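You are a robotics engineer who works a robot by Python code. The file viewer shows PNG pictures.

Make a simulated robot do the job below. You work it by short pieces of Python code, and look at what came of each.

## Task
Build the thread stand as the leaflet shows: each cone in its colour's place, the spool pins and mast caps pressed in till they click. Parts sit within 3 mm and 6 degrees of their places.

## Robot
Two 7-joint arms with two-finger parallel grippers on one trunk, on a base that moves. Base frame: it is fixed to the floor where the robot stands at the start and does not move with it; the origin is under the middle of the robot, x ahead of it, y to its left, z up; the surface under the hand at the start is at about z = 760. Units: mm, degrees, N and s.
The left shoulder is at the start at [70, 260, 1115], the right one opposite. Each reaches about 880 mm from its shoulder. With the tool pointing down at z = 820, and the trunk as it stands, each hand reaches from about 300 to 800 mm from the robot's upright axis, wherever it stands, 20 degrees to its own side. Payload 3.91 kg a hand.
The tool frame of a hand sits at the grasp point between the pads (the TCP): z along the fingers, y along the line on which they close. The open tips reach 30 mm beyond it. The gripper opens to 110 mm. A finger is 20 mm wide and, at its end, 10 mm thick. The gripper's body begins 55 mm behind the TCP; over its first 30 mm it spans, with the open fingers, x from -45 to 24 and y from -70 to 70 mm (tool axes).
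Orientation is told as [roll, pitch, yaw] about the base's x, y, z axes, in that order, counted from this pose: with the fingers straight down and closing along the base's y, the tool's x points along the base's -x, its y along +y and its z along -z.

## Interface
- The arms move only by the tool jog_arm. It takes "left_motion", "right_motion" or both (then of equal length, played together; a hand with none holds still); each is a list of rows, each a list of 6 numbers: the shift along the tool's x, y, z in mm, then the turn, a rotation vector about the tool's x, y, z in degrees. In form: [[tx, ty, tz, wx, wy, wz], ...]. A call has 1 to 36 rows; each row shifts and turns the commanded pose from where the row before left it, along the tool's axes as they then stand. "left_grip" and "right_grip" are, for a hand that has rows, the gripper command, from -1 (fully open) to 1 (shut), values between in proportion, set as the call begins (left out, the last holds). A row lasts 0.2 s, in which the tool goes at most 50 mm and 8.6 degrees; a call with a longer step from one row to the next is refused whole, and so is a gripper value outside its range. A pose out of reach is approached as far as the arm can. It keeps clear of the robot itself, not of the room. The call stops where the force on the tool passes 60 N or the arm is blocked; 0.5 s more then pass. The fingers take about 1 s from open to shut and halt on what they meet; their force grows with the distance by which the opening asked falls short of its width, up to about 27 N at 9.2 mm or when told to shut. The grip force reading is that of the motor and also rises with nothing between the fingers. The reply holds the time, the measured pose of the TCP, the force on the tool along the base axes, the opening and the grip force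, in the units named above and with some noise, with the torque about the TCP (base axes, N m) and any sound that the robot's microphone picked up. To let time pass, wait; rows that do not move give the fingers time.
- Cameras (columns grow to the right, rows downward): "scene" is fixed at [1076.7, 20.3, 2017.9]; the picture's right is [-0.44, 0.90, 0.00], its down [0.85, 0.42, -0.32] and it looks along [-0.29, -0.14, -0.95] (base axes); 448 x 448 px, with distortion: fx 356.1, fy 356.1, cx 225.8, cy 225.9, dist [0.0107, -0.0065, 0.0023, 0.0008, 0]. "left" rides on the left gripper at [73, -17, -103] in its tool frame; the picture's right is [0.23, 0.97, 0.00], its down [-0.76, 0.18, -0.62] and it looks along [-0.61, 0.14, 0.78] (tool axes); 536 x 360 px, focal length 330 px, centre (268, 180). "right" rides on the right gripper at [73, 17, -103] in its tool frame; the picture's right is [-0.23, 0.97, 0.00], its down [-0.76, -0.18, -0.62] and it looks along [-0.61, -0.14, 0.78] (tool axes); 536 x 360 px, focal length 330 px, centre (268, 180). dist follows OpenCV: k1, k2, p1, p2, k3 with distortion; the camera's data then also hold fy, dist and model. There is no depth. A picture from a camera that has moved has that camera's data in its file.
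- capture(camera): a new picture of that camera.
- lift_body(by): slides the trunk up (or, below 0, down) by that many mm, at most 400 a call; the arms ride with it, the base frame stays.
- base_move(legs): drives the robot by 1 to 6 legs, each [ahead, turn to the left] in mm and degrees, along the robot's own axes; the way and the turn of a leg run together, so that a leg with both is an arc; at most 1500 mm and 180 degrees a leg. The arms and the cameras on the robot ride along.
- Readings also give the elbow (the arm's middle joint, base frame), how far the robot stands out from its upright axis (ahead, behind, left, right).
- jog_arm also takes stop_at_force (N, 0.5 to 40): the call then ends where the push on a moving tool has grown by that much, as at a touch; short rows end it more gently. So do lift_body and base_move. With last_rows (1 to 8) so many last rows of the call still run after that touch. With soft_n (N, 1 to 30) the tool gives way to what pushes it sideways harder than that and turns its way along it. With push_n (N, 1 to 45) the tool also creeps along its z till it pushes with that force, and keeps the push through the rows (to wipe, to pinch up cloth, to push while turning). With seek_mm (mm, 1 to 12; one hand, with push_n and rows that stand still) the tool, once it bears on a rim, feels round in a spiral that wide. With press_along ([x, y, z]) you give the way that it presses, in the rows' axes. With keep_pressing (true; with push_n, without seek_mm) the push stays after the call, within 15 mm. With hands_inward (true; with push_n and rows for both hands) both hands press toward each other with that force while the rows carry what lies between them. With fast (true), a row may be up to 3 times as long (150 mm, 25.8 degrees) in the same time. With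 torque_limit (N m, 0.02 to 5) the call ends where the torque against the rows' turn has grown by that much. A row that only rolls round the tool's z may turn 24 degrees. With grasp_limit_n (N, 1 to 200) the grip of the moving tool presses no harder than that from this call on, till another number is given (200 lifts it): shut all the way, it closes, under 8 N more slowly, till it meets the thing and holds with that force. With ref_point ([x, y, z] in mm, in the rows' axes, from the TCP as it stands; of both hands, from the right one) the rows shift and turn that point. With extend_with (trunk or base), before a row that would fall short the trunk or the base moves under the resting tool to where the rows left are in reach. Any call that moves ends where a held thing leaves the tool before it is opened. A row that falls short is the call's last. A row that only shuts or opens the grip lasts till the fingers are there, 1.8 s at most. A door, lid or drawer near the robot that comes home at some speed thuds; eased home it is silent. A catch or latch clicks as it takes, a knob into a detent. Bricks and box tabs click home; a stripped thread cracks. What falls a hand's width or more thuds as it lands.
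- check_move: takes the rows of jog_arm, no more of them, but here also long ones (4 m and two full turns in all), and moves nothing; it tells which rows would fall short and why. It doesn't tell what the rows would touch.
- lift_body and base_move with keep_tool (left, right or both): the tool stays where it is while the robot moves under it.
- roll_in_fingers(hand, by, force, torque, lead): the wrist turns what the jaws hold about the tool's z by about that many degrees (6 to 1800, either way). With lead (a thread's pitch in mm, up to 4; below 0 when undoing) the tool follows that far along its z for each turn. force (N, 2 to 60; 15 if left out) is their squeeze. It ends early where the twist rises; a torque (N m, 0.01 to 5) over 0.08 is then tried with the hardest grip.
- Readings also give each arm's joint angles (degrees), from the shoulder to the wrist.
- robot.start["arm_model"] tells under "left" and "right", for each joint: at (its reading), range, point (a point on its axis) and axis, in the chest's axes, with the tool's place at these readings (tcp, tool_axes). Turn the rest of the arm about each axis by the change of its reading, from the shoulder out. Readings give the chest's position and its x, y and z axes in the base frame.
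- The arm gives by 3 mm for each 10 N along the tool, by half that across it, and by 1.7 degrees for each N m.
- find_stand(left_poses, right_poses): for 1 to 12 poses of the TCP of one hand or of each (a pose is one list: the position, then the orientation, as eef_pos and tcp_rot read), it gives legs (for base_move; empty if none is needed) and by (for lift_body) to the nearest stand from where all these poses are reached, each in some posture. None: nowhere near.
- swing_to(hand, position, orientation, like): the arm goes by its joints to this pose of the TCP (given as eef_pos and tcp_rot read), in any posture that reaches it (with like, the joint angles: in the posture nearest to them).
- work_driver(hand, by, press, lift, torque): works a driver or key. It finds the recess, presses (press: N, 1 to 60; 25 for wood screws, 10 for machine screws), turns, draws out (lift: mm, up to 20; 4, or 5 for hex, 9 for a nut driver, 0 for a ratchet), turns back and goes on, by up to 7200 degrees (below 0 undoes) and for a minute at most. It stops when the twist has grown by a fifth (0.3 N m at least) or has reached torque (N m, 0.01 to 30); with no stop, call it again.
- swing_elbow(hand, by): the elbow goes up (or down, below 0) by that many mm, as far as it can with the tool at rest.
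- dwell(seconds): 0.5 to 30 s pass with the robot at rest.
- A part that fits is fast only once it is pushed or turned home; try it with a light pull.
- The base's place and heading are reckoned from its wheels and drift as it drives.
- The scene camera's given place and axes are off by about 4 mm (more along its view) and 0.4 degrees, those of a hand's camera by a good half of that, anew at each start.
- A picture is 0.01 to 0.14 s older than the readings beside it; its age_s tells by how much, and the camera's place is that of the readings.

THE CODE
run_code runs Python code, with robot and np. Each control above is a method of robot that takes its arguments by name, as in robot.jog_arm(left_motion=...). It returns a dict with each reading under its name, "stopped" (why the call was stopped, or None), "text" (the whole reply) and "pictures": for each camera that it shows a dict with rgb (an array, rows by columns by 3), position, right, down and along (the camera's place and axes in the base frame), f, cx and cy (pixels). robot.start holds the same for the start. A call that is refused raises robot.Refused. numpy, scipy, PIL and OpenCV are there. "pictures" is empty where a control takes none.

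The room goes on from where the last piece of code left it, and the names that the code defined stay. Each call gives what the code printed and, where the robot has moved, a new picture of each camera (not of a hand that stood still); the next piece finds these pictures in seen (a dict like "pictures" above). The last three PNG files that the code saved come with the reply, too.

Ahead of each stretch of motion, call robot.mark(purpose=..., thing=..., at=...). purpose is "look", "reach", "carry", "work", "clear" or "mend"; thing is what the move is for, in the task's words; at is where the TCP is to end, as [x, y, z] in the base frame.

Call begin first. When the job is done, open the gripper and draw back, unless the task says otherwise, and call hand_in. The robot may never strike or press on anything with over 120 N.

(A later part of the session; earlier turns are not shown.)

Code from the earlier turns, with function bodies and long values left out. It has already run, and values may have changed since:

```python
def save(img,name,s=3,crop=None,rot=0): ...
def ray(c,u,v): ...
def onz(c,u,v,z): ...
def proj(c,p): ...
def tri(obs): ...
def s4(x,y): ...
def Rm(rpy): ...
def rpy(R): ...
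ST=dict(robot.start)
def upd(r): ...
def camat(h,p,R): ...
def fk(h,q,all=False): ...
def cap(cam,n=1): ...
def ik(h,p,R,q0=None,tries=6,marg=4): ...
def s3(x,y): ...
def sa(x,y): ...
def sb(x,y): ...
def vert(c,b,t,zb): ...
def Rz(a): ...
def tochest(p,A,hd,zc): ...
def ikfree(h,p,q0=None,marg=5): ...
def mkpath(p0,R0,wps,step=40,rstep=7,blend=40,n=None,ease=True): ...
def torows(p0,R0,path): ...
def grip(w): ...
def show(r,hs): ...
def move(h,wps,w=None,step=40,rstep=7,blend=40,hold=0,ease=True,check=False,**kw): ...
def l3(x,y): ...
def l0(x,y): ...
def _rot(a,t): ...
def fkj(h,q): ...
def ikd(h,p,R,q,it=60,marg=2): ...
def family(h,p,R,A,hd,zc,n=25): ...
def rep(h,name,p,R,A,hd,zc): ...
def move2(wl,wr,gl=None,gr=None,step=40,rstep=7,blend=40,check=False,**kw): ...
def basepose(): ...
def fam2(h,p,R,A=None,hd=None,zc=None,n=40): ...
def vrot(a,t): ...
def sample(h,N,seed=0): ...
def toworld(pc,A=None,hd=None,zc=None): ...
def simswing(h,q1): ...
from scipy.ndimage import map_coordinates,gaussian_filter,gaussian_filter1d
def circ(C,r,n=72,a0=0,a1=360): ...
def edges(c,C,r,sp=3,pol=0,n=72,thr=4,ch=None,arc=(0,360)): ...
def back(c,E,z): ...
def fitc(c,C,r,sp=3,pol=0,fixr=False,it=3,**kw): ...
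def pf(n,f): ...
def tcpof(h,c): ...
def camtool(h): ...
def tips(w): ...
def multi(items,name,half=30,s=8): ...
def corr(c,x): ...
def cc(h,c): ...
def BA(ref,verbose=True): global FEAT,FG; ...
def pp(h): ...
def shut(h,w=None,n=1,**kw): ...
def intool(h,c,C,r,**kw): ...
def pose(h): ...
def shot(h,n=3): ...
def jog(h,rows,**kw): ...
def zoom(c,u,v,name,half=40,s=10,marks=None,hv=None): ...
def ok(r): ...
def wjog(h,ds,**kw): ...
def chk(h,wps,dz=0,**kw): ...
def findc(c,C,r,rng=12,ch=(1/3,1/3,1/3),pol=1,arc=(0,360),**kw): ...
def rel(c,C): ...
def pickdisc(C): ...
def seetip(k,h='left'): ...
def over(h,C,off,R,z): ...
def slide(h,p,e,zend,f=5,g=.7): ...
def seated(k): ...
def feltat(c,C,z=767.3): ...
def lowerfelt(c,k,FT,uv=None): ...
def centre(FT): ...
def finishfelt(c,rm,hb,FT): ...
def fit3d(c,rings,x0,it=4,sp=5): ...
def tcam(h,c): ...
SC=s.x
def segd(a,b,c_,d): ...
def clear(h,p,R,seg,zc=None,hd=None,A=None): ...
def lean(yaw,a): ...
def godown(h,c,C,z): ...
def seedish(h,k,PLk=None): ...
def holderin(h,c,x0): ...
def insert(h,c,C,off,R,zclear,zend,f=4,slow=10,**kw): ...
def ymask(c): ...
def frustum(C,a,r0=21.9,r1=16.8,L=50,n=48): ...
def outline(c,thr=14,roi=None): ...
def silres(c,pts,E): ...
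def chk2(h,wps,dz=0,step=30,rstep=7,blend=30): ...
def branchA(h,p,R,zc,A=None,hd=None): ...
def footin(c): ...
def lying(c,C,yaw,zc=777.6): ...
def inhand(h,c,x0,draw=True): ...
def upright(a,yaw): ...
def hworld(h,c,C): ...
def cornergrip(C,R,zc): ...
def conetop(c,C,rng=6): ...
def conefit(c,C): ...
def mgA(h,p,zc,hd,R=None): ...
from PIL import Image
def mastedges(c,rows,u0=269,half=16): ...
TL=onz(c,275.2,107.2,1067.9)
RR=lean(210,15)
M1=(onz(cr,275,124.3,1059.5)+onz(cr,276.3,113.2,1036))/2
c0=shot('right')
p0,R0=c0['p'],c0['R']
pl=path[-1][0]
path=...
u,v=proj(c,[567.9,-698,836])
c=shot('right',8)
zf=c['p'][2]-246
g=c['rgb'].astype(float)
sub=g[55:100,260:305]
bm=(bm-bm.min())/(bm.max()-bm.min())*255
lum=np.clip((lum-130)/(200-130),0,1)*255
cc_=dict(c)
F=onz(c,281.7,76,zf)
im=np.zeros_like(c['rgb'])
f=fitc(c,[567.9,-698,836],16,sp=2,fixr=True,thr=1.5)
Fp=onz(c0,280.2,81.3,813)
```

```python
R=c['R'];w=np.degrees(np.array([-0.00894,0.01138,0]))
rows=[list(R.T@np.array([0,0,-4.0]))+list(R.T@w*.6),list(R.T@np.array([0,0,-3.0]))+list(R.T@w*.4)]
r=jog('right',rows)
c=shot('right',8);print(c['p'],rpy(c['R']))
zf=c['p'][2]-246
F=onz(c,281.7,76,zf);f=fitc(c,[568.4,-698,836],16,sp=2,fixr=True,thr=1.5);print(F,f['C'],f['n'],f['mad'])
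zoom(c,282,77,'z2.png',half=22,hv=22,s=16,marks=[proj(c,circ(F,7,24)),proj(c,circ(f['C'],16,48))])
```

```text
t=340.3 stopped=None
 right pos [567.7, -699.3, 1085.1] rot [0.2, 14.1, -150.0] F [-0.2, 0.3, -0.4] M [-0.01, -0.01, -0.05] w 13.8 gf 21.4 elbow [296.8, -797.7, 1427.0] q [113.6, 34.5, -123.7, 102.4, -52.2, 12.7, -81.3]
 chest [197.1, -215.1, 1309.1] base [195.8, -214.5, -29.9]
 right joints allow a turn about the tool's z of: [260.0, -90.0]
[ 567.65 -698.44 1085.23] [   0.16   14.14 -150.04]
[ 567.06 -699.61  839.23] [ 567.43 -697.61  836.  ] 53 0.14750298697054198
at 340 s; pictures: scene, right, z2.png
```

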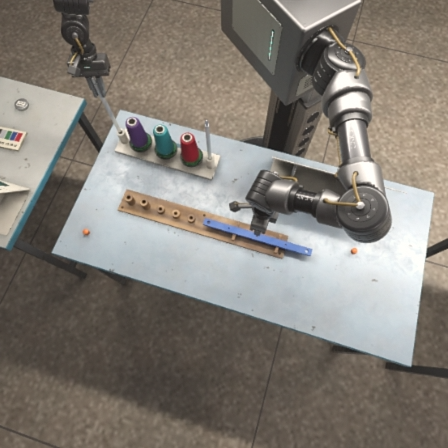

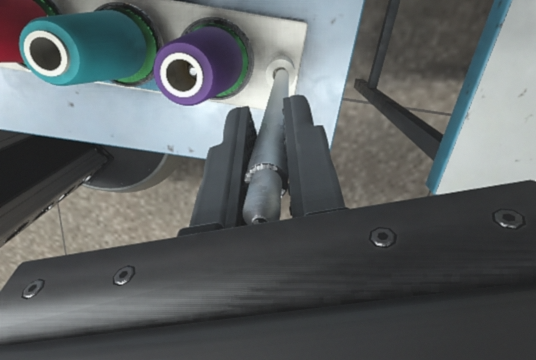

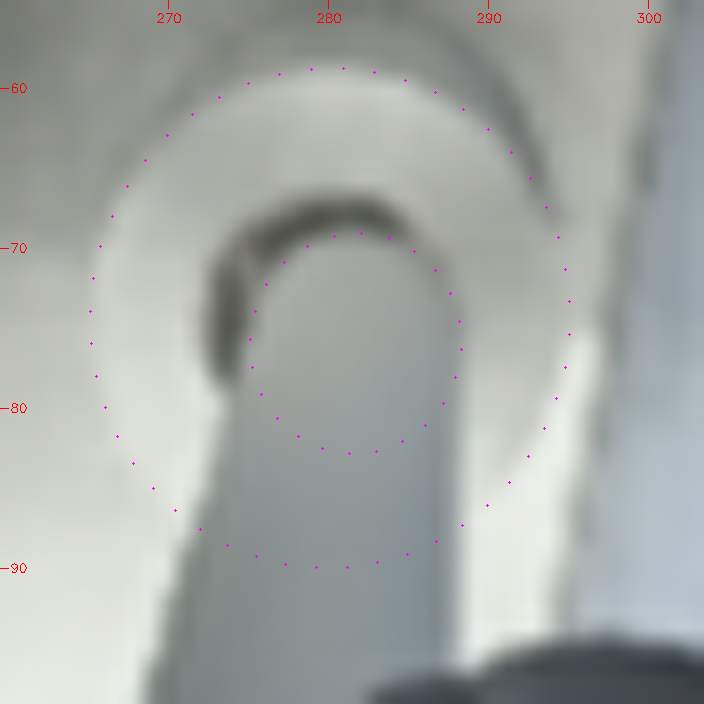

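```python
R=c['R']
ds=[[0.35,1.8,-0.3],[0,0,-2],[0,0,-3],[0,0,-4]]+[[0,0,-5]]*10+[[0,0,-3]]*4
r=jog('right',[R.T@np.array(d,float) for d in ds],stop_at_force=5)
c=shot('right');print(c['p'],rpy(c['R']))
zoom(c,272,140,'z.png',half=70,hv=100,s=5)
```

```text
t=343.8 stopped=stopped in row 15 (right hand): the force on the tool changed by as much as was asked; the commanded pose now lies on the row's line, as far along as the tool got
 right pos [568.3, -698.3, 1031.0] rot [0.0, 14.2, -150.2] F [-0.5, -0.1, -1.8] M [-0.12, 0.14, 0.01] w 13.8 gf 21.2 elbow [308.9, -801.9, 1391.5] q [107.4, 33.9, -125.6, 100.9, -47.8, 8.1, -82.9]
 chest [197.2, -215.4, 1309.7] base [195.8, -214.5, -29.9]
 right joints allow a turn about the tool's z of: [260.0, -90.0]
 stopped in row 15 (right hand): the force on the tool changed by as much as was asked; the commanded pose now lies on the row's line, as far along as the tool got
[ 568.27 -697.96 1030.96] [  -0.08   14.25 -150.18]
at 344 s; pictures: scene, right, z.png
```

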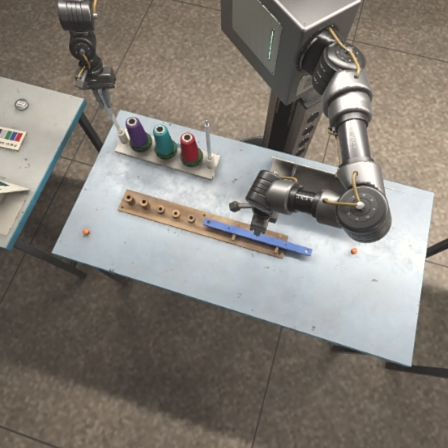

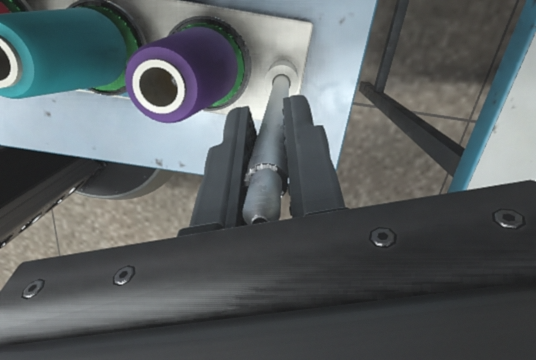

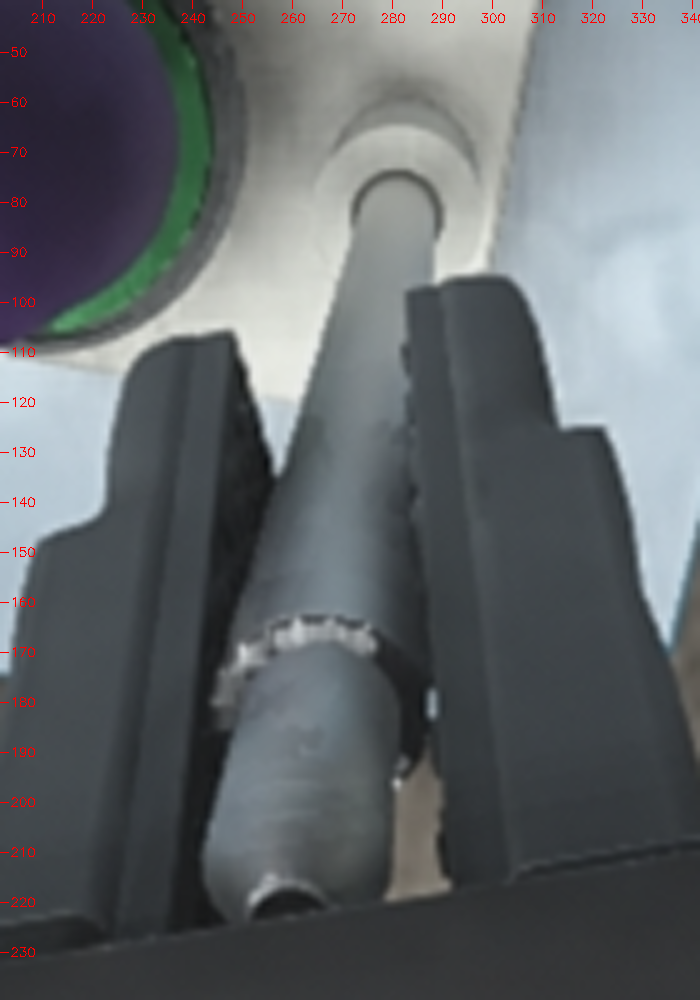

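```python
robot.mark(purpose='work',thing='mast',at=[568,-698,1021.5])
R=c['R']
ds=[[0,0,-2]]*7
r=jog('right',[R.T@np.array(d,float) for d in ds],stop_at_force=8)
c=shot('right');print(c['p'],rpy(c['R']))
zoom(c,272,140,'z.png',half=70,hv=100,s=5)
```

```text
t=345.4 stopped=stopped in row 6 (right hand): the force on the tool changed by as much as was asked; the commanded pose now lies on the row's line, as far along as the tool got
 right pos [567.3, -698.5, 1023.3] rot [0.0, 14.3, -150.2] F [-1.3, -1.0, 0.1] M [-0.07, 0.13, -0.04] w 13.8 gf 20.8 elbow [310.1, -797.8, 1384.7] q [106.6, 33.9, -125.7, 100.6, -47.5, 7.5, -83.3]
 chest [197.0, -215.4, 1309.7] base [195.8, -214.5, -29.9]
 right joints allow a turn about the tool's z of: [260.0, -90.0]
 stopped in row 6 (right hand): the force on the tool changed by as much as was asked; the commanded pose now lies on the row's line, as far along as the tool got
[ 567.4  -697.92 1023.9 ] [  -0.06   14.3  -150.15]
at 345 s; pictures: scene, right, z.png
```

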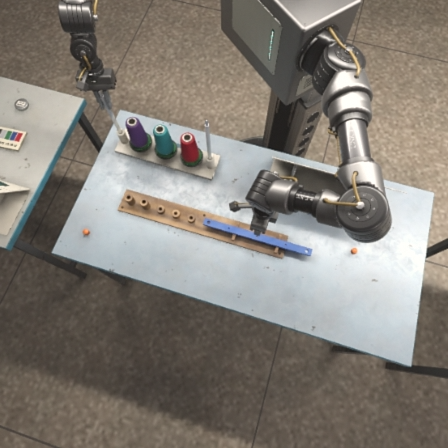

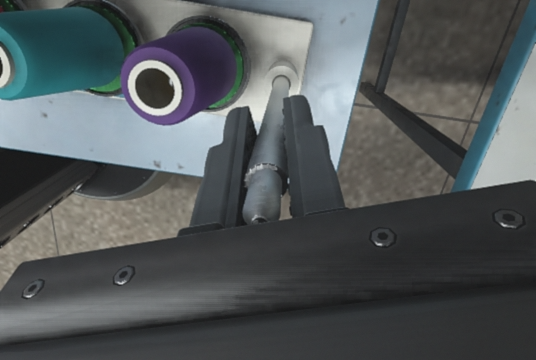

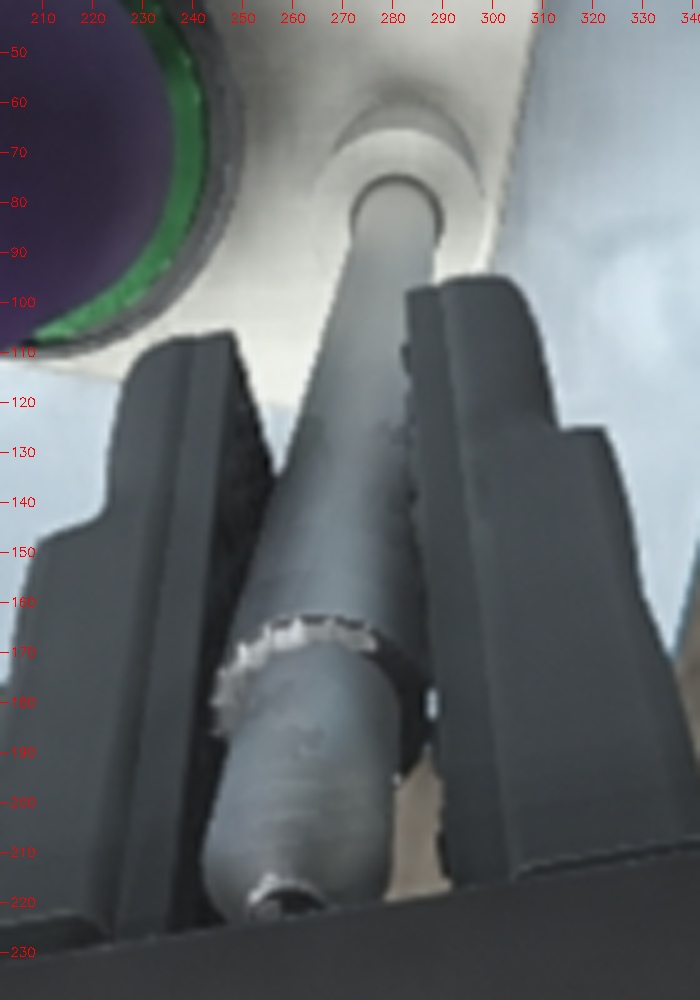

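```python
R=c['R']
ds=[[0,0,-1.5],[0,0,-1.5],[0,0,-1.5],[0,0,0],[0,0,0]]
r=jog('right',[R.T@np.array(d,float) for d in ds])
c=shot('right');print(c['p'],rpy(c['R']))
zoom(c,272,140,'z.png',half=70,hv=100,s=5)
print(np.mean([pose('right')[0] for i in range(5)],0))
```

```text
t=346.5 stopped=None
 right pos [567.6, -698.4, 1021.4] rot [0.0, 14.2, -150.2] F [-1.2, -1.4, 4.9] M [-0.09, 0.16, -0.03] w 13.8 gf 20.5 elbow [312.4, -796.6, 1387.2] q [106.3, 33.8, -125.6, 100.4, -47.4, 7.4, -83.4]
 chest [195.9, -216.0, 1308.7] base [195.8, -214.5, -29.9]
 right joints allow a turn about the tool's z of: [260.0, -90.0]
[ 567.76 -697.99 1021.76] [  -0.04   14.31 -150.15]
[ 567.76 -697.99 1021.76]
at 347 s; pictures: scene, z.png
```

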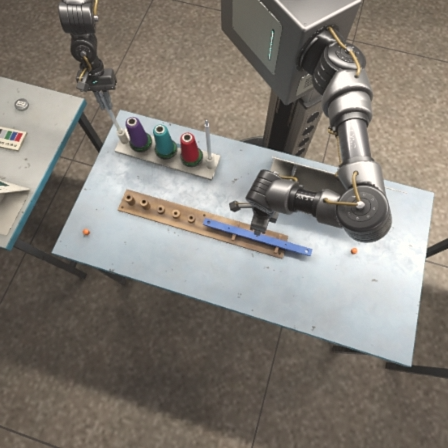

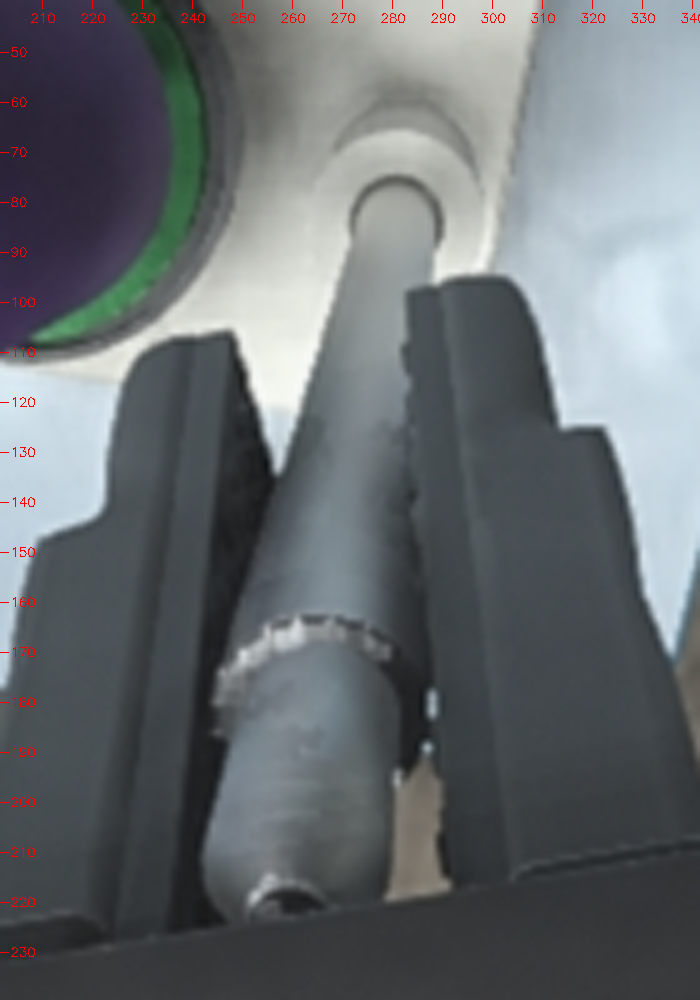

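```python
R=c['R'];z0=c['p'][2]
r=jog('right',[R.T@np.array(d,float) for d in [[0,0,-1.5],[0,0,-1.2],[0,0,0],[0,0,0]]])
c=shot('right');print(c['p'],rpy(c['R']))
zoom(c,272,140,'z.png',half=70,hv=100,s=5)
if ST['right_ft_force'][2]>9 and c['p'][2]>z0-1.5:
    r=jog('right',[R.T@np.array([0.5,0.5,3.8])])
    robot.mark(purpose='clear',thing='mast',at=[568,-698,1120])
    r=jog('right',[R.T@np.array([0,0,z]) for z in (0,0,4,14,25,28,20,8)],right_grip=grip(56))
    c=shot('right');print(c['p'],rpy(c['R']));CR1=c
    u,v=proj(c,[568,-698,1056])
    zoom(c,u,v,'z.png',half=35,s=12,marks=[proj(c,circ([567.9,-698,1044.4],7)),proj(c,circ([567.9,-698,1067.9],2.1,24))])
```

```text
t=347.4 stopped=None
 right pos [566.5, -698.3, 1020.2] rot [0.2, 14.4, -150.1] F [-2.7, -3.6, 7.8] M [-0.1, 0.14, 0.0] w 13.8 gf 21.1 elbow [310.5, -802.4, 1384.2] q [106.1, 33.8, -125.6, 100.5, -47.3, 7.0, -83.3]
 chest [195.7, -215.8, 1308.7] base [195.8, -214.5, -29.9]
 right joints allow a turn about the tool's z of: [260.0, -90.0]
[ 566.7  -697.76 1020.76] [   0.12   14.38 -150.09]
at 347 s; pictures: scene, z.png
```

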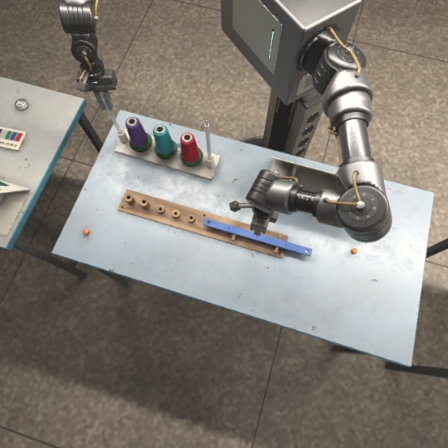

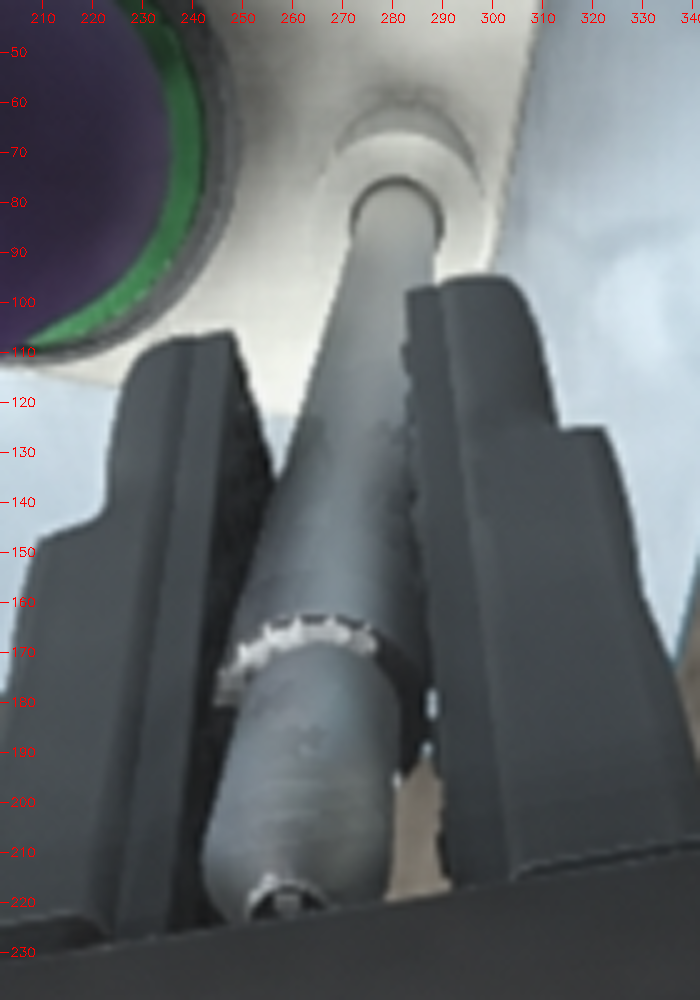

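```python
R=c['R']
r=jog('right',[R.T@np.array([0,-0.3,3.0])])
robot.mark(purpose='clear',thing='mast',at=[568,-698,1120])
r=jog('right',[R.T@np.array([0,0,z]) for z in (0,0,4,14,25,28,20,8)],right_grip=grip(56))
c=shot('right');print(c['p'],rpy(c['R']));CR1=c
u,v=proj(c,[568,-698,1056])
zoom(c,u,v,'z.png',half=35,s=12,marks=[proj(c,circ([567.9,-698,1044.4],7)),proj(c,circ([567.9,-698,1067.9],2.1,24))])
```

```text
t=347.8 stopped=None
 right pos [566.6, -698.3, 1020.2] rot [0.2, 14.4, -150.1] F [-2.3, -2.8, 2.5] M [-0.13, 0.03, 0.01] w 13.8 gf 21.5 elbow [310.5, -802.4, 1384.2] q [106.1, 33.8, -125.6, 100.6, -47.3, 6.9, -83.3]
 chest [196.0, -216.0, 1308.6] base [195.8, -214.5, -29.9]
 right joints allow a turn about the tool's z of: [260.0, -90.0]
t=351.4 stopped=None
 right pos [568.1, -698.1, 1118.2] rot [0.1, 14.5, -150.1] F [0.5, -1.2, -0.7] M [-0.06, 0.02, -0.02] w 55.6 gf 0.0 elbow [287.2, -793.8, 1441.1] q [116.5, 35.0, -121.6, 102.7, -55.1, 15.7, -80.8]
 chest [197.5, -215.8, 1310.5] base [195.8, -214.5, -29.9]
 right joints allow a turn about the tool's z of: [260.0, -90.0]
[ 567.93 -697.56 1118.61] [   0.05   14.49 -150.06]
at 351 s; pictures: scene, right, z.png
```

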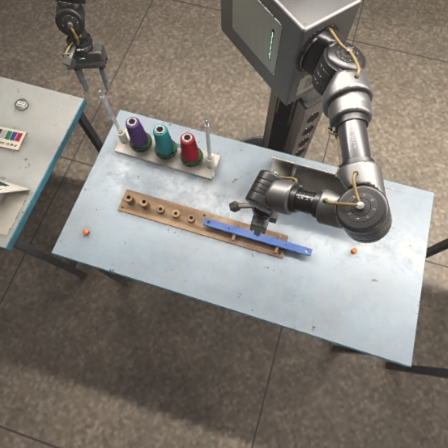

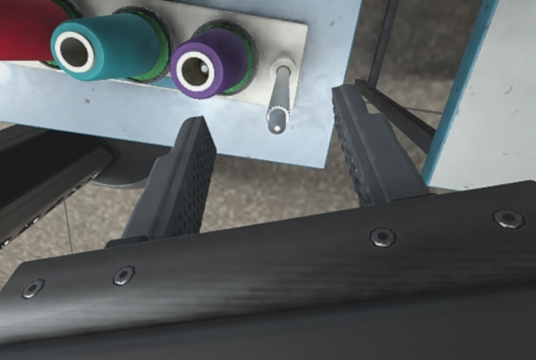

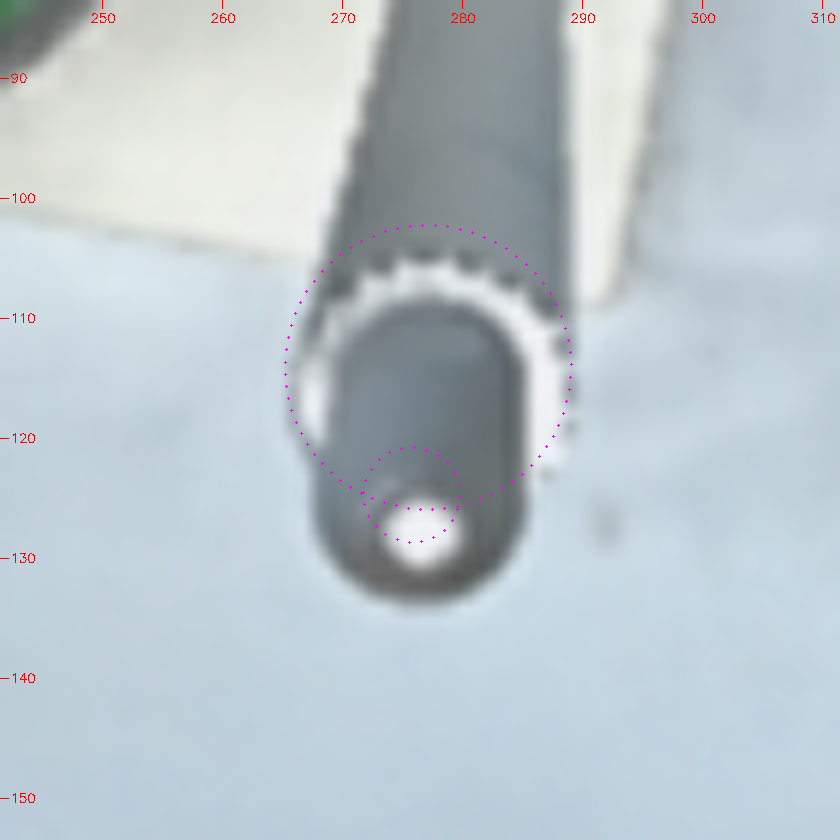

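```python
TR=onz(c,276.6,128,1067.9);print('TR',TR,'shoulder',onz(c,277.5,116.5,1044.4))
f=fitc(c,[568,-698,836],16,sp=2,fixr=True,thr=1.5);print('sock',f['C'],f['n'],f['mad'])
cl=shot('left',6);print(cl['p'],rpy(cl['R']))
H=[]
for uv,r_ in (((271,37),3),((246,150),3),((233.5,207),5.9)):
    f=fitc(cl,onz(cl,*uv,792),r_,sp=2,pol=0,thr=3,ch=(0,0,1));print(f['C'],f['r'],f['n'],f['mad'],f['uv'],rel(cl,f['C']));H.append(f)
zoom(cl,240,180,'z.png',half=40,hv=45,s=10,marks=[proj(cl,circ(h['C'],h['r'],24)) for h in H[1:]])
# bar edges
def baredges(c,vs,ufun,half):
    g=c['rgb'].astype(float);b=g[...,2]-g[...,0];out=[]
    for v in vs:
        u0=int(ufun(v));row=b[v,u0-half(v):u0+half(v)+1];d=np.gradient(row)
        def pk(d):
            i=np.argmax(d);a,b_,c_=d[i-1:i+2];return i+.5*(a-c_)/(a-2*b_+c_)
        out.append((v,u0-half(v)+pk(d),u0-half(v)+pk(-d)))
    return np.array(out)
E=baredges(cl,range(3,214,4),lambda v:279-v*0.218,lambda v:int(27-v*0.05))
Lw=np.array([onz(cl,e[1],e[0],792) for e in E]);Rw=np.array([onz(cl,e[2],e[0],792) for e in E])
for W in (Lw,Rw):
    pfit=np.polyfit(W[:,1],W[:,0],1);res=W[:,0]-np.polyval(pfit,W[:,1]);k=np.abs(res)<1;pfit=np.polyfit(W[k,1],W[k,0],1)
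    print(90-np.degrees(np.arctan(pfit[0])),np.polyval(pfit,-53.6),np.abs(res).round(1).max(),k.sum())
RO=lean(210,15)
print(chk('right',[([524,-722,1137],RO)]))
```

```text
TR [ 566.36 -698.95 1067.9 ] shoulder [ 566.71 -698.63 1044.4 ]
sock [ 568.23 -698.56  836.  ] 50 0.12244136194523936
[699.9  -54.04 958.45] [ 0.29 -0.24 99.54]
[698.59 -53.67 792.  ] 3.05869334106106 72 0.03477145639871049 [270.57  37.32] [  0.13   0.4  166.45]
[681.2   50.14 792.  ] 2.986286061347307 72 0.06958527166763062 [245.51 149.81] [-105.12    0.35  166.9 ]
[668.47 126.36 792.  ] 5.610070610853961 72 0.15498132011824461 [232.71 207.09] [-182.4     0.27  167.23]
99.53908823381038 712.0515557383807 0.2 53
99.47060669952904 685.496161345776 0.3 53
2 every row is in reach
True
at 351 s; pictures: scene, z.png
```

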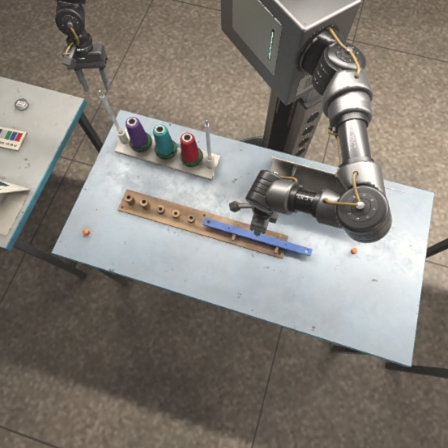

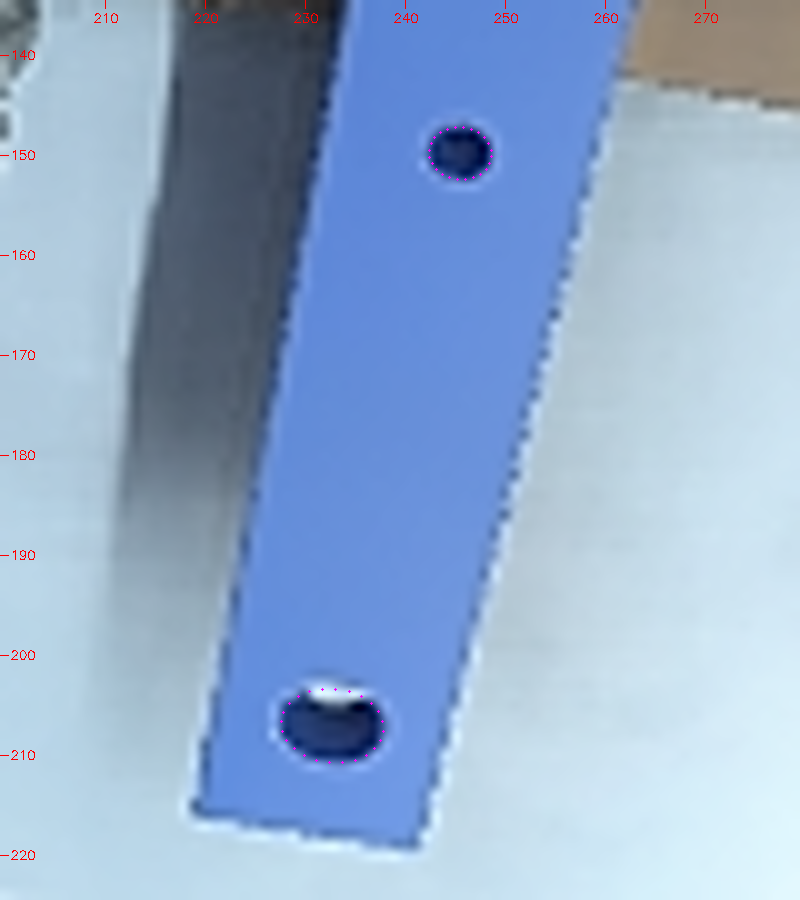

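```python
robot.mark(purpose='reach',thing='bar',at=[698.7,-53.7,808])
pl,Rl=cl['p'],cl['R'];RB=Rm([0,0,99.5])
r=move2([([698.7,-53.7,880],RB),([698.7,-53.7,809],RB)],[([524,-722,1137],RO)],gl=50,step=28)
c=shot('left');print(c['p'],rpy(c['R']))
f=fitc(c,[698.7,-53.7,792],3,sp=4,thr=3,ch=(0,0,1));print(f['C'],f['r'],f['n'],f['mad'],rel(c,f['C']))
Image.fromarray(c['rgb']).resize((1072,720),Image.LANCZOS).save('l.png')
```

```text
t=353.2 stopped=None
 left pos [699.4, -54.4, 807.6] rot [0.0, 0.0, 99.6] F [-1.0, 0.4, 0.0] M [-0.02, 0.0, 0.0] w 49.8 gf 0.0 elbow [728.3, 125.8, 1226.4] q [73.3, 56.3, -123.0, 110.5, -47.4, -23.8, -92.8]
 right pos [523.7, -723.8, 1137.8] rot [0.0, 15.0, -149.6] F [-0.3, -0.2, 0.4] M [0.02, -0.02, -0.01] w 55.6 gf 0.1 elbow [236.8, -812.2, 1448.7] q [121.5, 42.5, -123.7, 108.0, -56.5, 17.1, -84.0]
 chest [197.5, -215.7, 1310.1] base [195.8, -214.5, -29.9]
 left joints allow a turn about the tool's z of: [80.0, -270.0]
 right joints allow a turn about the tool's z of: [260.0, -90.0]
[699.31 -54.04 807.68] [ 0.01 -0.04 99.58]
[699.39 -54.2  792.  ] 3.167143870524661 72 0.028652070672800845 [ 0.17 -0.06 15.68]
at 353 s; pictures: scene, right, left, l.png
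```

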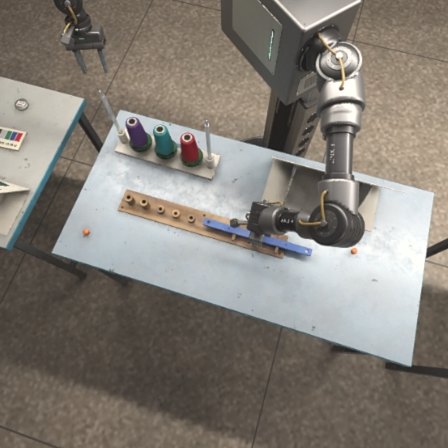

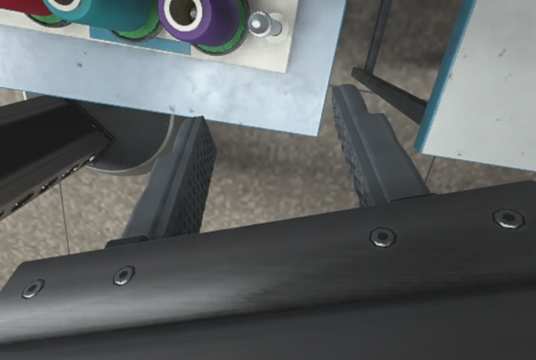

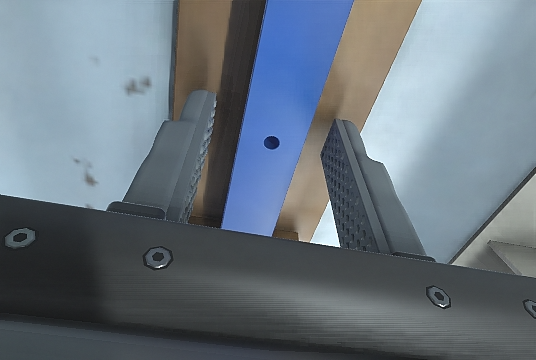

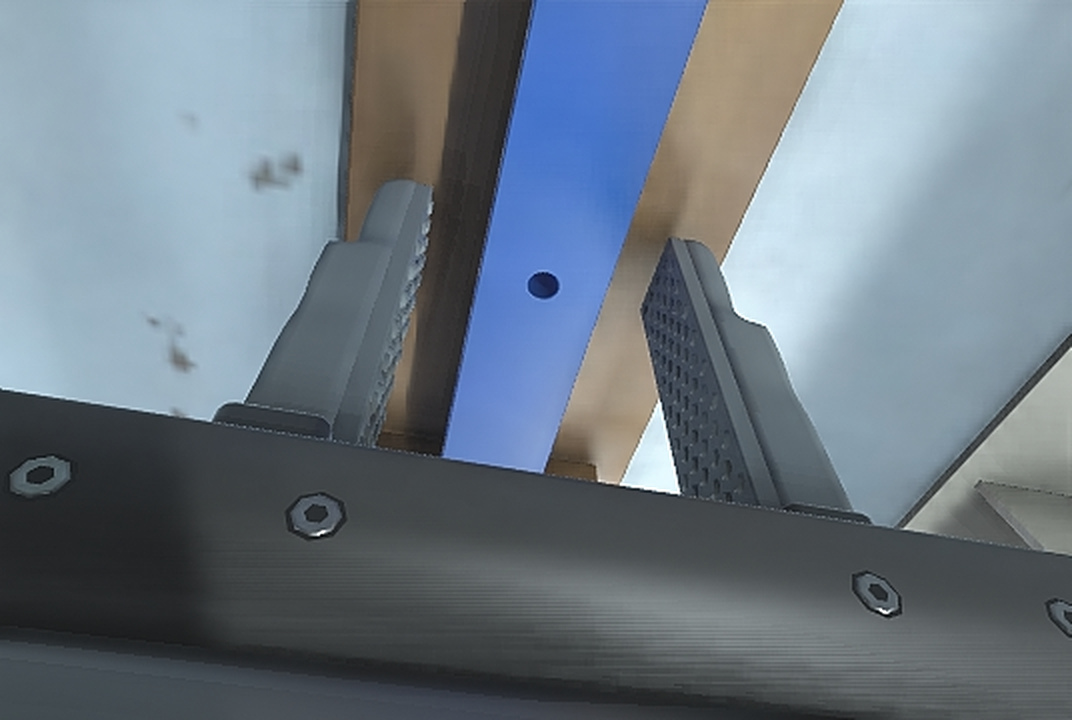

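```python
def barpose(c,z=15.7):
    ct=tcam('left',c)
    f=fitc(ct,[0.2,0,z],3,sp=4,thr=3,ch=(0,0,1))
    g=c['rgb'].astype(float);b=g[...,2]-g[...,0];Ls=[];Rs=[]
    for x in list(np.linspace(50,18,12))+list(np.linspace(-22,-45,8)):
        for sgn,A in ((-1,Ls),(1,Rs)):
            ys=sgn*np.linspace(10,16,49);P=proj(ct,np.c_[np.full(49,x),ys,np.full(49,z)])
            val=map_coordinates(b,[P[:,1],P[:,0]],order=1,mode='nearest');d=-np.gradient(gaussian_filter(val,1.5));i=np.argmax(d)
            if d[i]>2.5 and 2<i<46 and P[i,1]>1:A.append((x,ys[i]))
    out=[]
    for A in (Ls,Rs):
        A=np.array(A);p=np.polyfit(A[:,0],A[:,1],1);k=np.abs(A[:,1]-np.polyval(p,A[:,0]))<.35;p=np.polyfit(A[k,0],A[k,1],1);out.append((np.degrees(np.arctan(p[0])).round(2),p[1].round(2),k.sum()))
    print('hole',f['C'],round(f['r'],2),'edges',out);return f['C'],out
barpose(c)
r=shut('left',grasp_limit_n=26)
c0=shot('left');barpose(c0);ZB=c0['p'][2]
robot.mark(purpose='carry',thing='bar',at=[539.6,-518.7,1068])
r=jog('left',[[0,0,-4],[0,0,-10],[0,0,-10]])
c=shot('left');barpose(c);print(c['p'],rpy(c['R']))
```

```text
hole [ 0.16 -0.05 15.7 ] 3.17 edges [(np.float64(0.22), np.float64(-13.27), np.int64(19)), (np.float64(0.11), np.float64(12.86), np.int64(20))]
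t=354.2 stopped=None
 left pos [699.5, -54.4, 807.6] rot [0.0, 0.0, 99.6] F [0.5, 0.8, 0.4] M [-0.1, -0.04, -0.01] w 25.9 gf 27.1 elbow [728.3, 125.8, 1226.4] q [73.3, 56.4, -123.0, 110.4, -47.4, -23.7, -92.8]
 chest [197.3, -215.8, 1310.1] base [195.8, -214.5, -29.9]
 left joints allow a turn about the tool's z of: [80.0, -270.0]
hole [ 0.15  0.2  15.7 ] 3.17 edges [(np.float64(-2.23), np.float64(-11.64), np.int64(11)), (np.float64(0.06), np.float64(13.13), np.int64(20))]
t=355.2 stopped=None
 left pos [699.0, -53.6, 833.9] rot [0.0, 0.0, 99.6] F [0.4, 0.0, -1.0] M [-0.01, -0.02, -0.01] w 25.9 gf 27.2 elbow [726.1, 133.2, 1241.2] q [76.4, 57.9, -122.2, 114.0, -51.3, -23.2, -90.4]
 chest [197.3, -215.7, 1310.0] base [195.8, -214.5, -29.9]
 left joints allow a turn about the tool's z of: [80.0, -260.0]
hole [ 0.11  0.21 15.7 ] 3.14 edges [(np.float64(-2.28), np.float64(-11.67), np.int64(11)), (np.float64(0.04), np.float64(13.14), np.int64(20))]
[699.56 -54.08 833.43] [-0.03 -0.06 99.57]
at 355 s; pictures: scene, left
```

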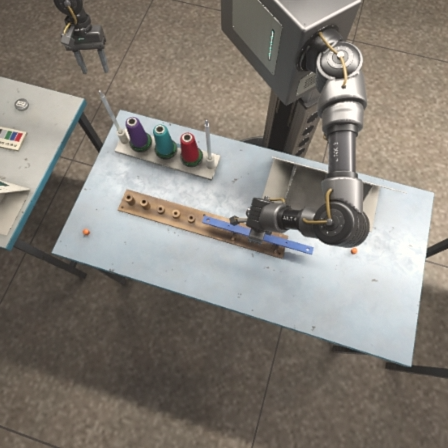

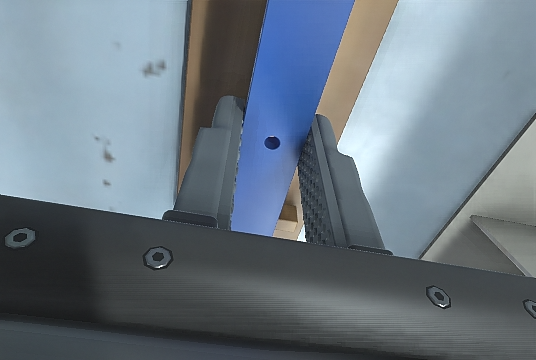

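```python
RP=Rm([0,0,98.45]);PC=(TL[:2]+TR[:2])/2;print(PC)
wps=[([700,-110,930],RB),([690,-300,1085],RP),([625,-495,1112],RP),([PC[0]+12,PC[1]+1,1110],RP),([PC[0],PC[1],1101],RP)]
if chk2('left',wps,step=34):
    r=move('left',wps,step=34)
    cl=shot('left');barpose(cl);print(cl['p'],rpy(cl['R']))
    cr=shot('right',6);print(cr['p'],rpy(cr['R']))
    hR=cl['p']+cl['R']@np.array([182.6,0.35,15.7]);hL=cl['p']+cl['R']@np.array([-182.4,0.05,15.7]);print(hR,hL,TR,TL)
    u,v=proj(cr,hR)
    zoom(cr,u,v,'z.png',half=40,hv=35,s=11,marks=[proj(cr,circ(hR,5.9,36)),proj(cr,circ(TR,2.1,12))])
```

```text
[ 539.55 -518.73]
21 every row is in reach
t=359.9 stopped=None
 left pos [540.0, -518.7, 1101.6] rot [0.0, -0.1, 98.2] F [0.3, 0.3, -1.5] M [0.05, 0.02, 0.02] w 25.9 gf 27.2 elbow [623.1, -299.9, 1428.1] q [110.6, -14.1, -105.9, 87.2, -69.9, 21.0, -39.6]
 chest [198.1, -216.2, 1308.8] base [195.8, -214.5, -29.9]
 left joints allow a turn about the tool's z of: [140.0, -210.0]
hole [ 0.16  0.24 15.7 ] 3.18 edges [(np.float64(-2.33), np.float64(-11.68), np.int64(9)), (np.float64(0.14), np.float64(13.06), np.int64(20))]
[ 540.   -518.8  1100.99] [-0.04 -0.09 98.24]
[ 524.09 -723.78 1137.69] [  -0.01   14.97 -149.57]
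[ 565.82 -699.54 1085.01] [ 513.82 -338.26 1085.57] [ 566.36 -698.95 1067.9 ] [ 512.74 -338.5  1067.9 ]
at 360 s; pictures: scene, left, z.png
```

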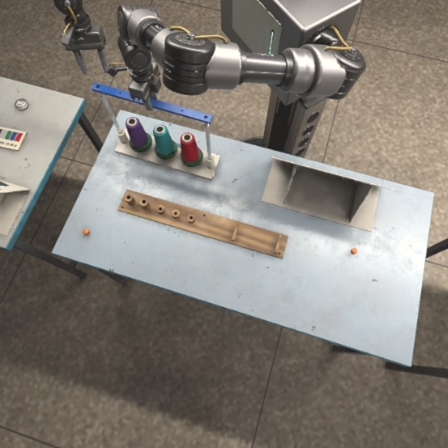

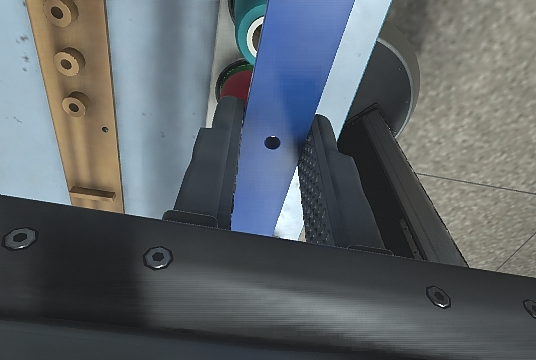

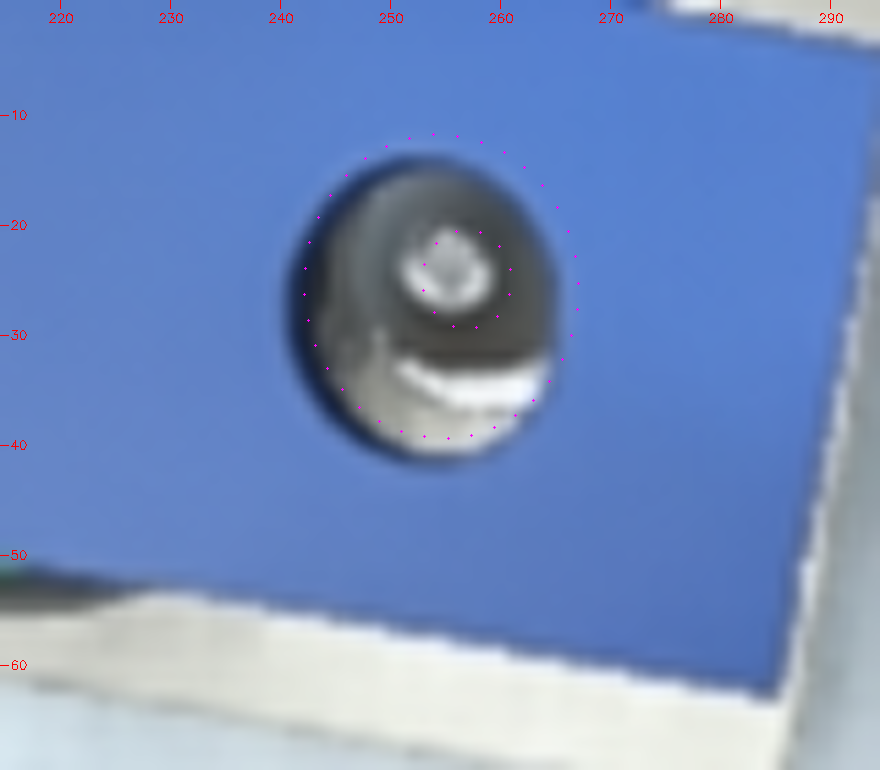

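```python
f=fitc(cr,onz(cr,252.9,27.4,1085),5.9,sp=2,thr=3,ch=(-1,0,1));hRo=f['C'];tRo=onz(cr,255.2,24,1067.9);print(hRo,f['r'],tRo,tRo-hRo)
Image.fromarray(cr['rgb']).resize((1072,720),Image.LANCZOS).save('r.png')
# bar direction from the near edge in the right picture
g=cr['rgb'].astype(float);b=g[...,2]-g[...,0];pts=[]
dirb=np.array([np.cos(np.radians(98.3)),np.sin(np.radians(98.3)),0]);nb=np.array([-dirb[1],dirb[0],0])
for s in np.arange(-10,130,4.):
    ys=np.linspace(9,17,65);P3=hRo+s*dirb+ys[:,None]*nb;P=proj(cr,P3)
    if P[:,1].min()<1 or P[:,0].min()<1: continue
    val=map_coordinates(b,[P[:,1],P[:,0]],order=1);d=-np.gradient(gaussian_filter(val,2));i=np.argmax(d);pts.append((s,ys[i],d[i]))
pts=np.array(pts);print(pts.round(1).T)
sc=corr(cap('scene',8),SC)
u,v=proj(sc,TL+[0,0,8]);zoom(sc,u,v,'z.png',half=18,s=24,marks=[proj(sc,circ(hL,5.9,16)),proj(sc,circ(TL,2,8))])
u,v=proj(sc,TR+[0,0,8]);zoom(sc,u,v,'z2.png',half=18,s=24,marks=[proj(sc,circ(hRo,5.9,16)),proj(sc,circ(tRo,2,8))])
```

```text
[ 564.67 -699.23 1085.  ] 5.743466879151151 [ 566.49 -697.99 1067.9 ] [  1.82   1.24 -17.1 ]
[[-10.   -6.   -2.    2.    6.   10.   14.   18.   22.   26.   30.   34.   38.   42.   46.   50.   54.   58.   62.   66.   70.   74.   78.   82.
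   86.   90.   94.   98.  102.  106.  110.  114.  118. ]
 [ 12.9  12.9  12.9  12.9  12.9  12.9  13.1  13.2  13.2  13.2  13.1  16.6  16.6  16.6  16.6  13.   13.2  13.2  13.2  13.2  16.6  16.6  16.6  13.
   13.   13.2  13.2  13.2  13.2  13.2  12.9  12.9  12.8]
 [  8.2   7.8   7.5   7.6   7.9   7.8   7.1   7.1   6.9   7.8   3.4   3.4   3.6   3.9   3.2   4.8   7.1   6.4   6.2   6.5   3.5   2.8   2.7   8.4
    8.3   8.4   7.6   7.6   7.7   8.    8.1   8.5   8.3]]
at 360 s; pictures: r.png, z.png, z2.png
```

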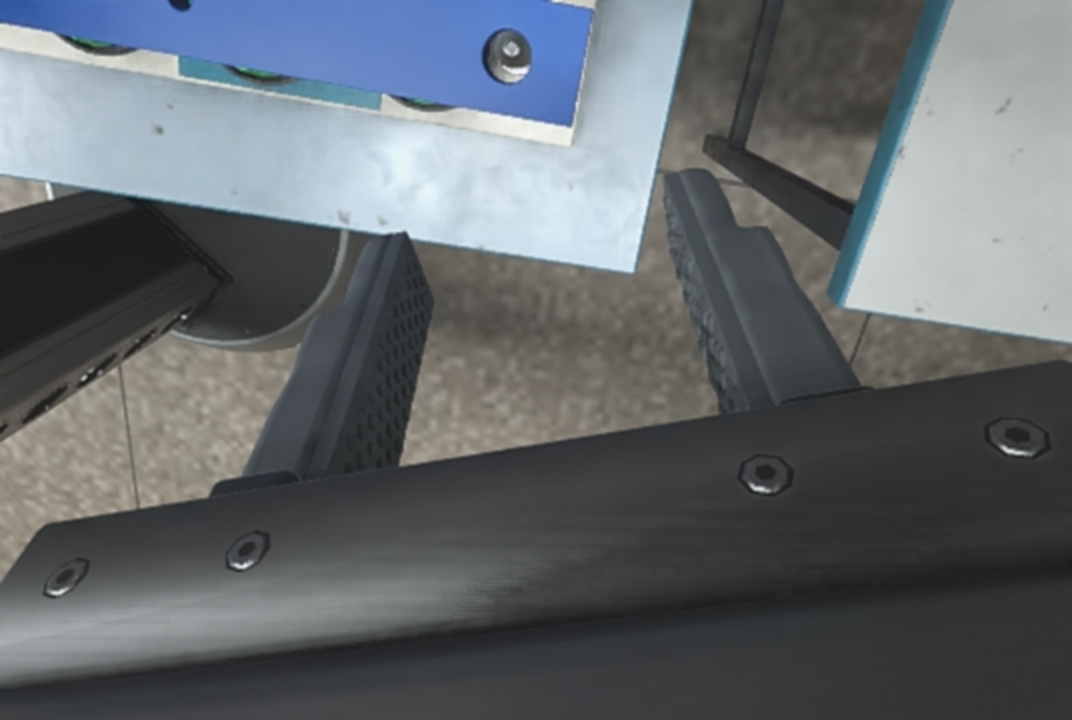

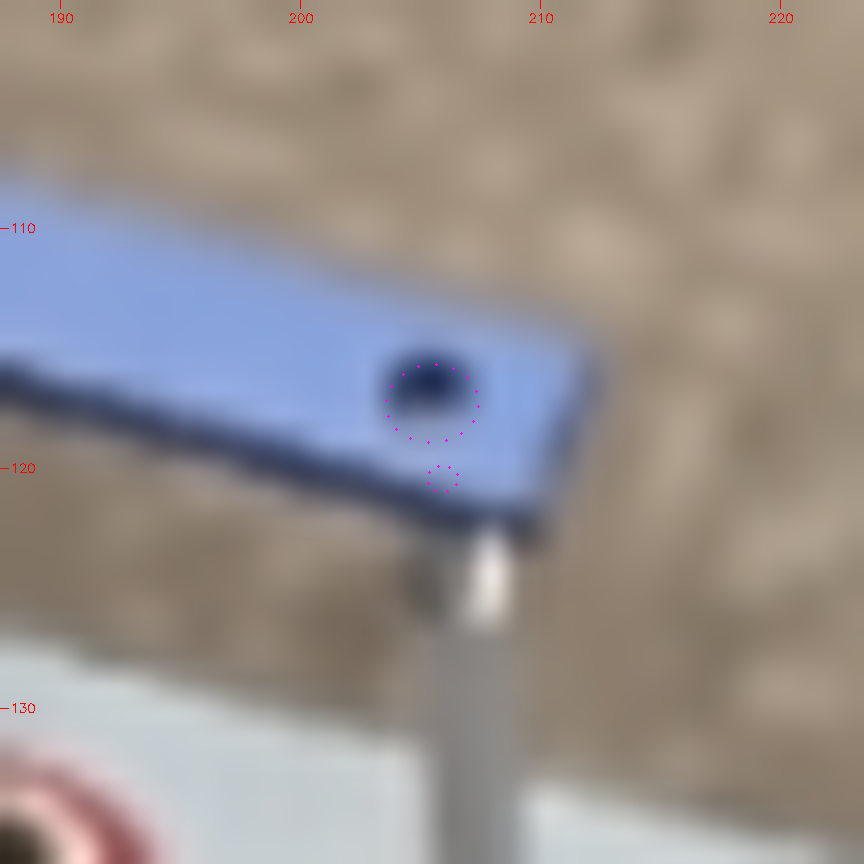

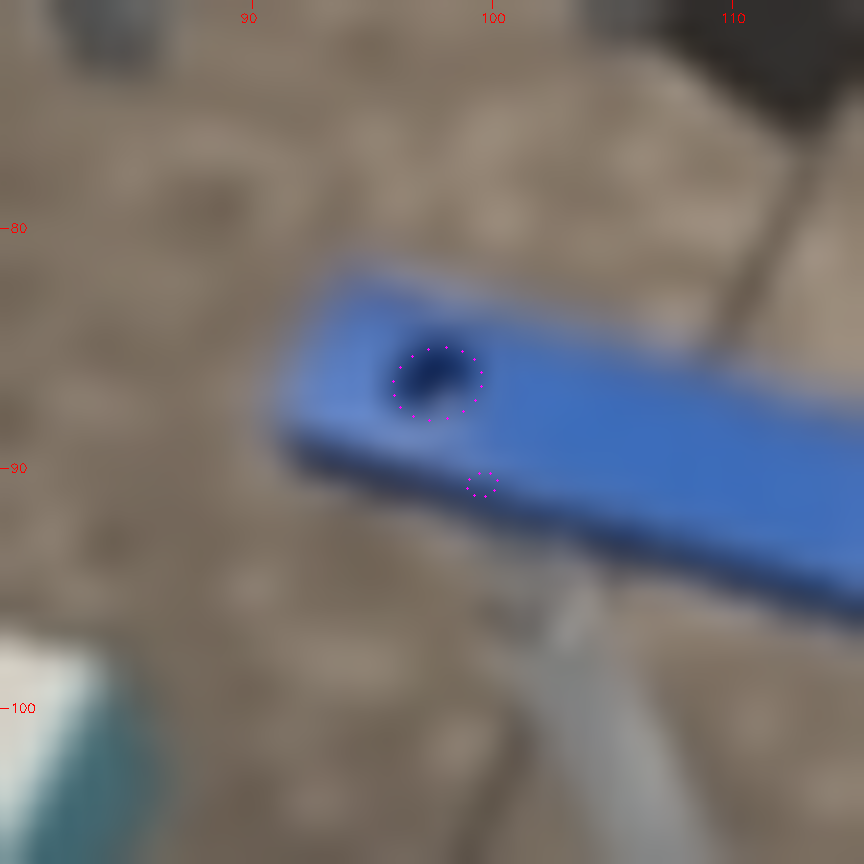

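```python
R=cl['R'];d=R.T@np.array([0.35,0.6,-6.0])
r=jog('left',[list(d*.6)+[0,0,-.27],list(d*.4)+[0,0,-.15]])
def barcheck():
    cl=shot('left');cr=shot('right',6)
    hR=cl['p']+cl['R']@np.array([182.6,0.35,15.7]);hL=cl['p']+cl['R']@np.array([-182.4,0.05,15.7])
    f=findc(cr,hR,5.8,rng=4,ch=(-1,0,1),pol=1);print('pose',cl['p'],rpy(cl['R']),'pred',hR,hL,'seen',f['C'],round(f['r'],2),'tipR-hole',tRo-f['C'],'TL-hL',TL-hL)
    u,v=proj(cr,hR);zoom(cr,u,v,'z.png',half=40,hv=35,s=11,marks=[proj(cr,circ(f['C'],5.8,36)),proj(cr,circ(tRo,2.1,12))])
    return cl,cr,f['C'],hL
cl,cr,hRo,hL=barcheck()
```

```text
t=360.6 stopped=None
 left pos [538.6, -517.6, 1096.9] rot [0.1, -0.1, 98.8] F [-0.5, -0.3, -1.1] M [0.0, 0.0, 0.0] w 25.9 gf 26.7 elbow [621.5, -300.2, 1424.4] q [110.0, -14.0, -106.2, 87.3, -69.8, 20.4, -39.1]
 chest [197.9, -216.2, 1308.8] base [195.8, -214.5, -29.9]
 left joints allow a turn about the tool's z of: [140.0, -210.0]
pose [ 539.34 -518.17 1096.04] [ 0.07 -0.06 98.8 ] pred [ 566.91 -698.66 1080.14] [ 511.37 -337.91 1080.54] seen [ 566.67 -698.09 1080.14] 5.69 tipR-hole [ -0.18   0.11 -12.24] TL-hL [  1.37  -0.59 -12.64]
at 361 s; pictures: scene, left, z.png
```

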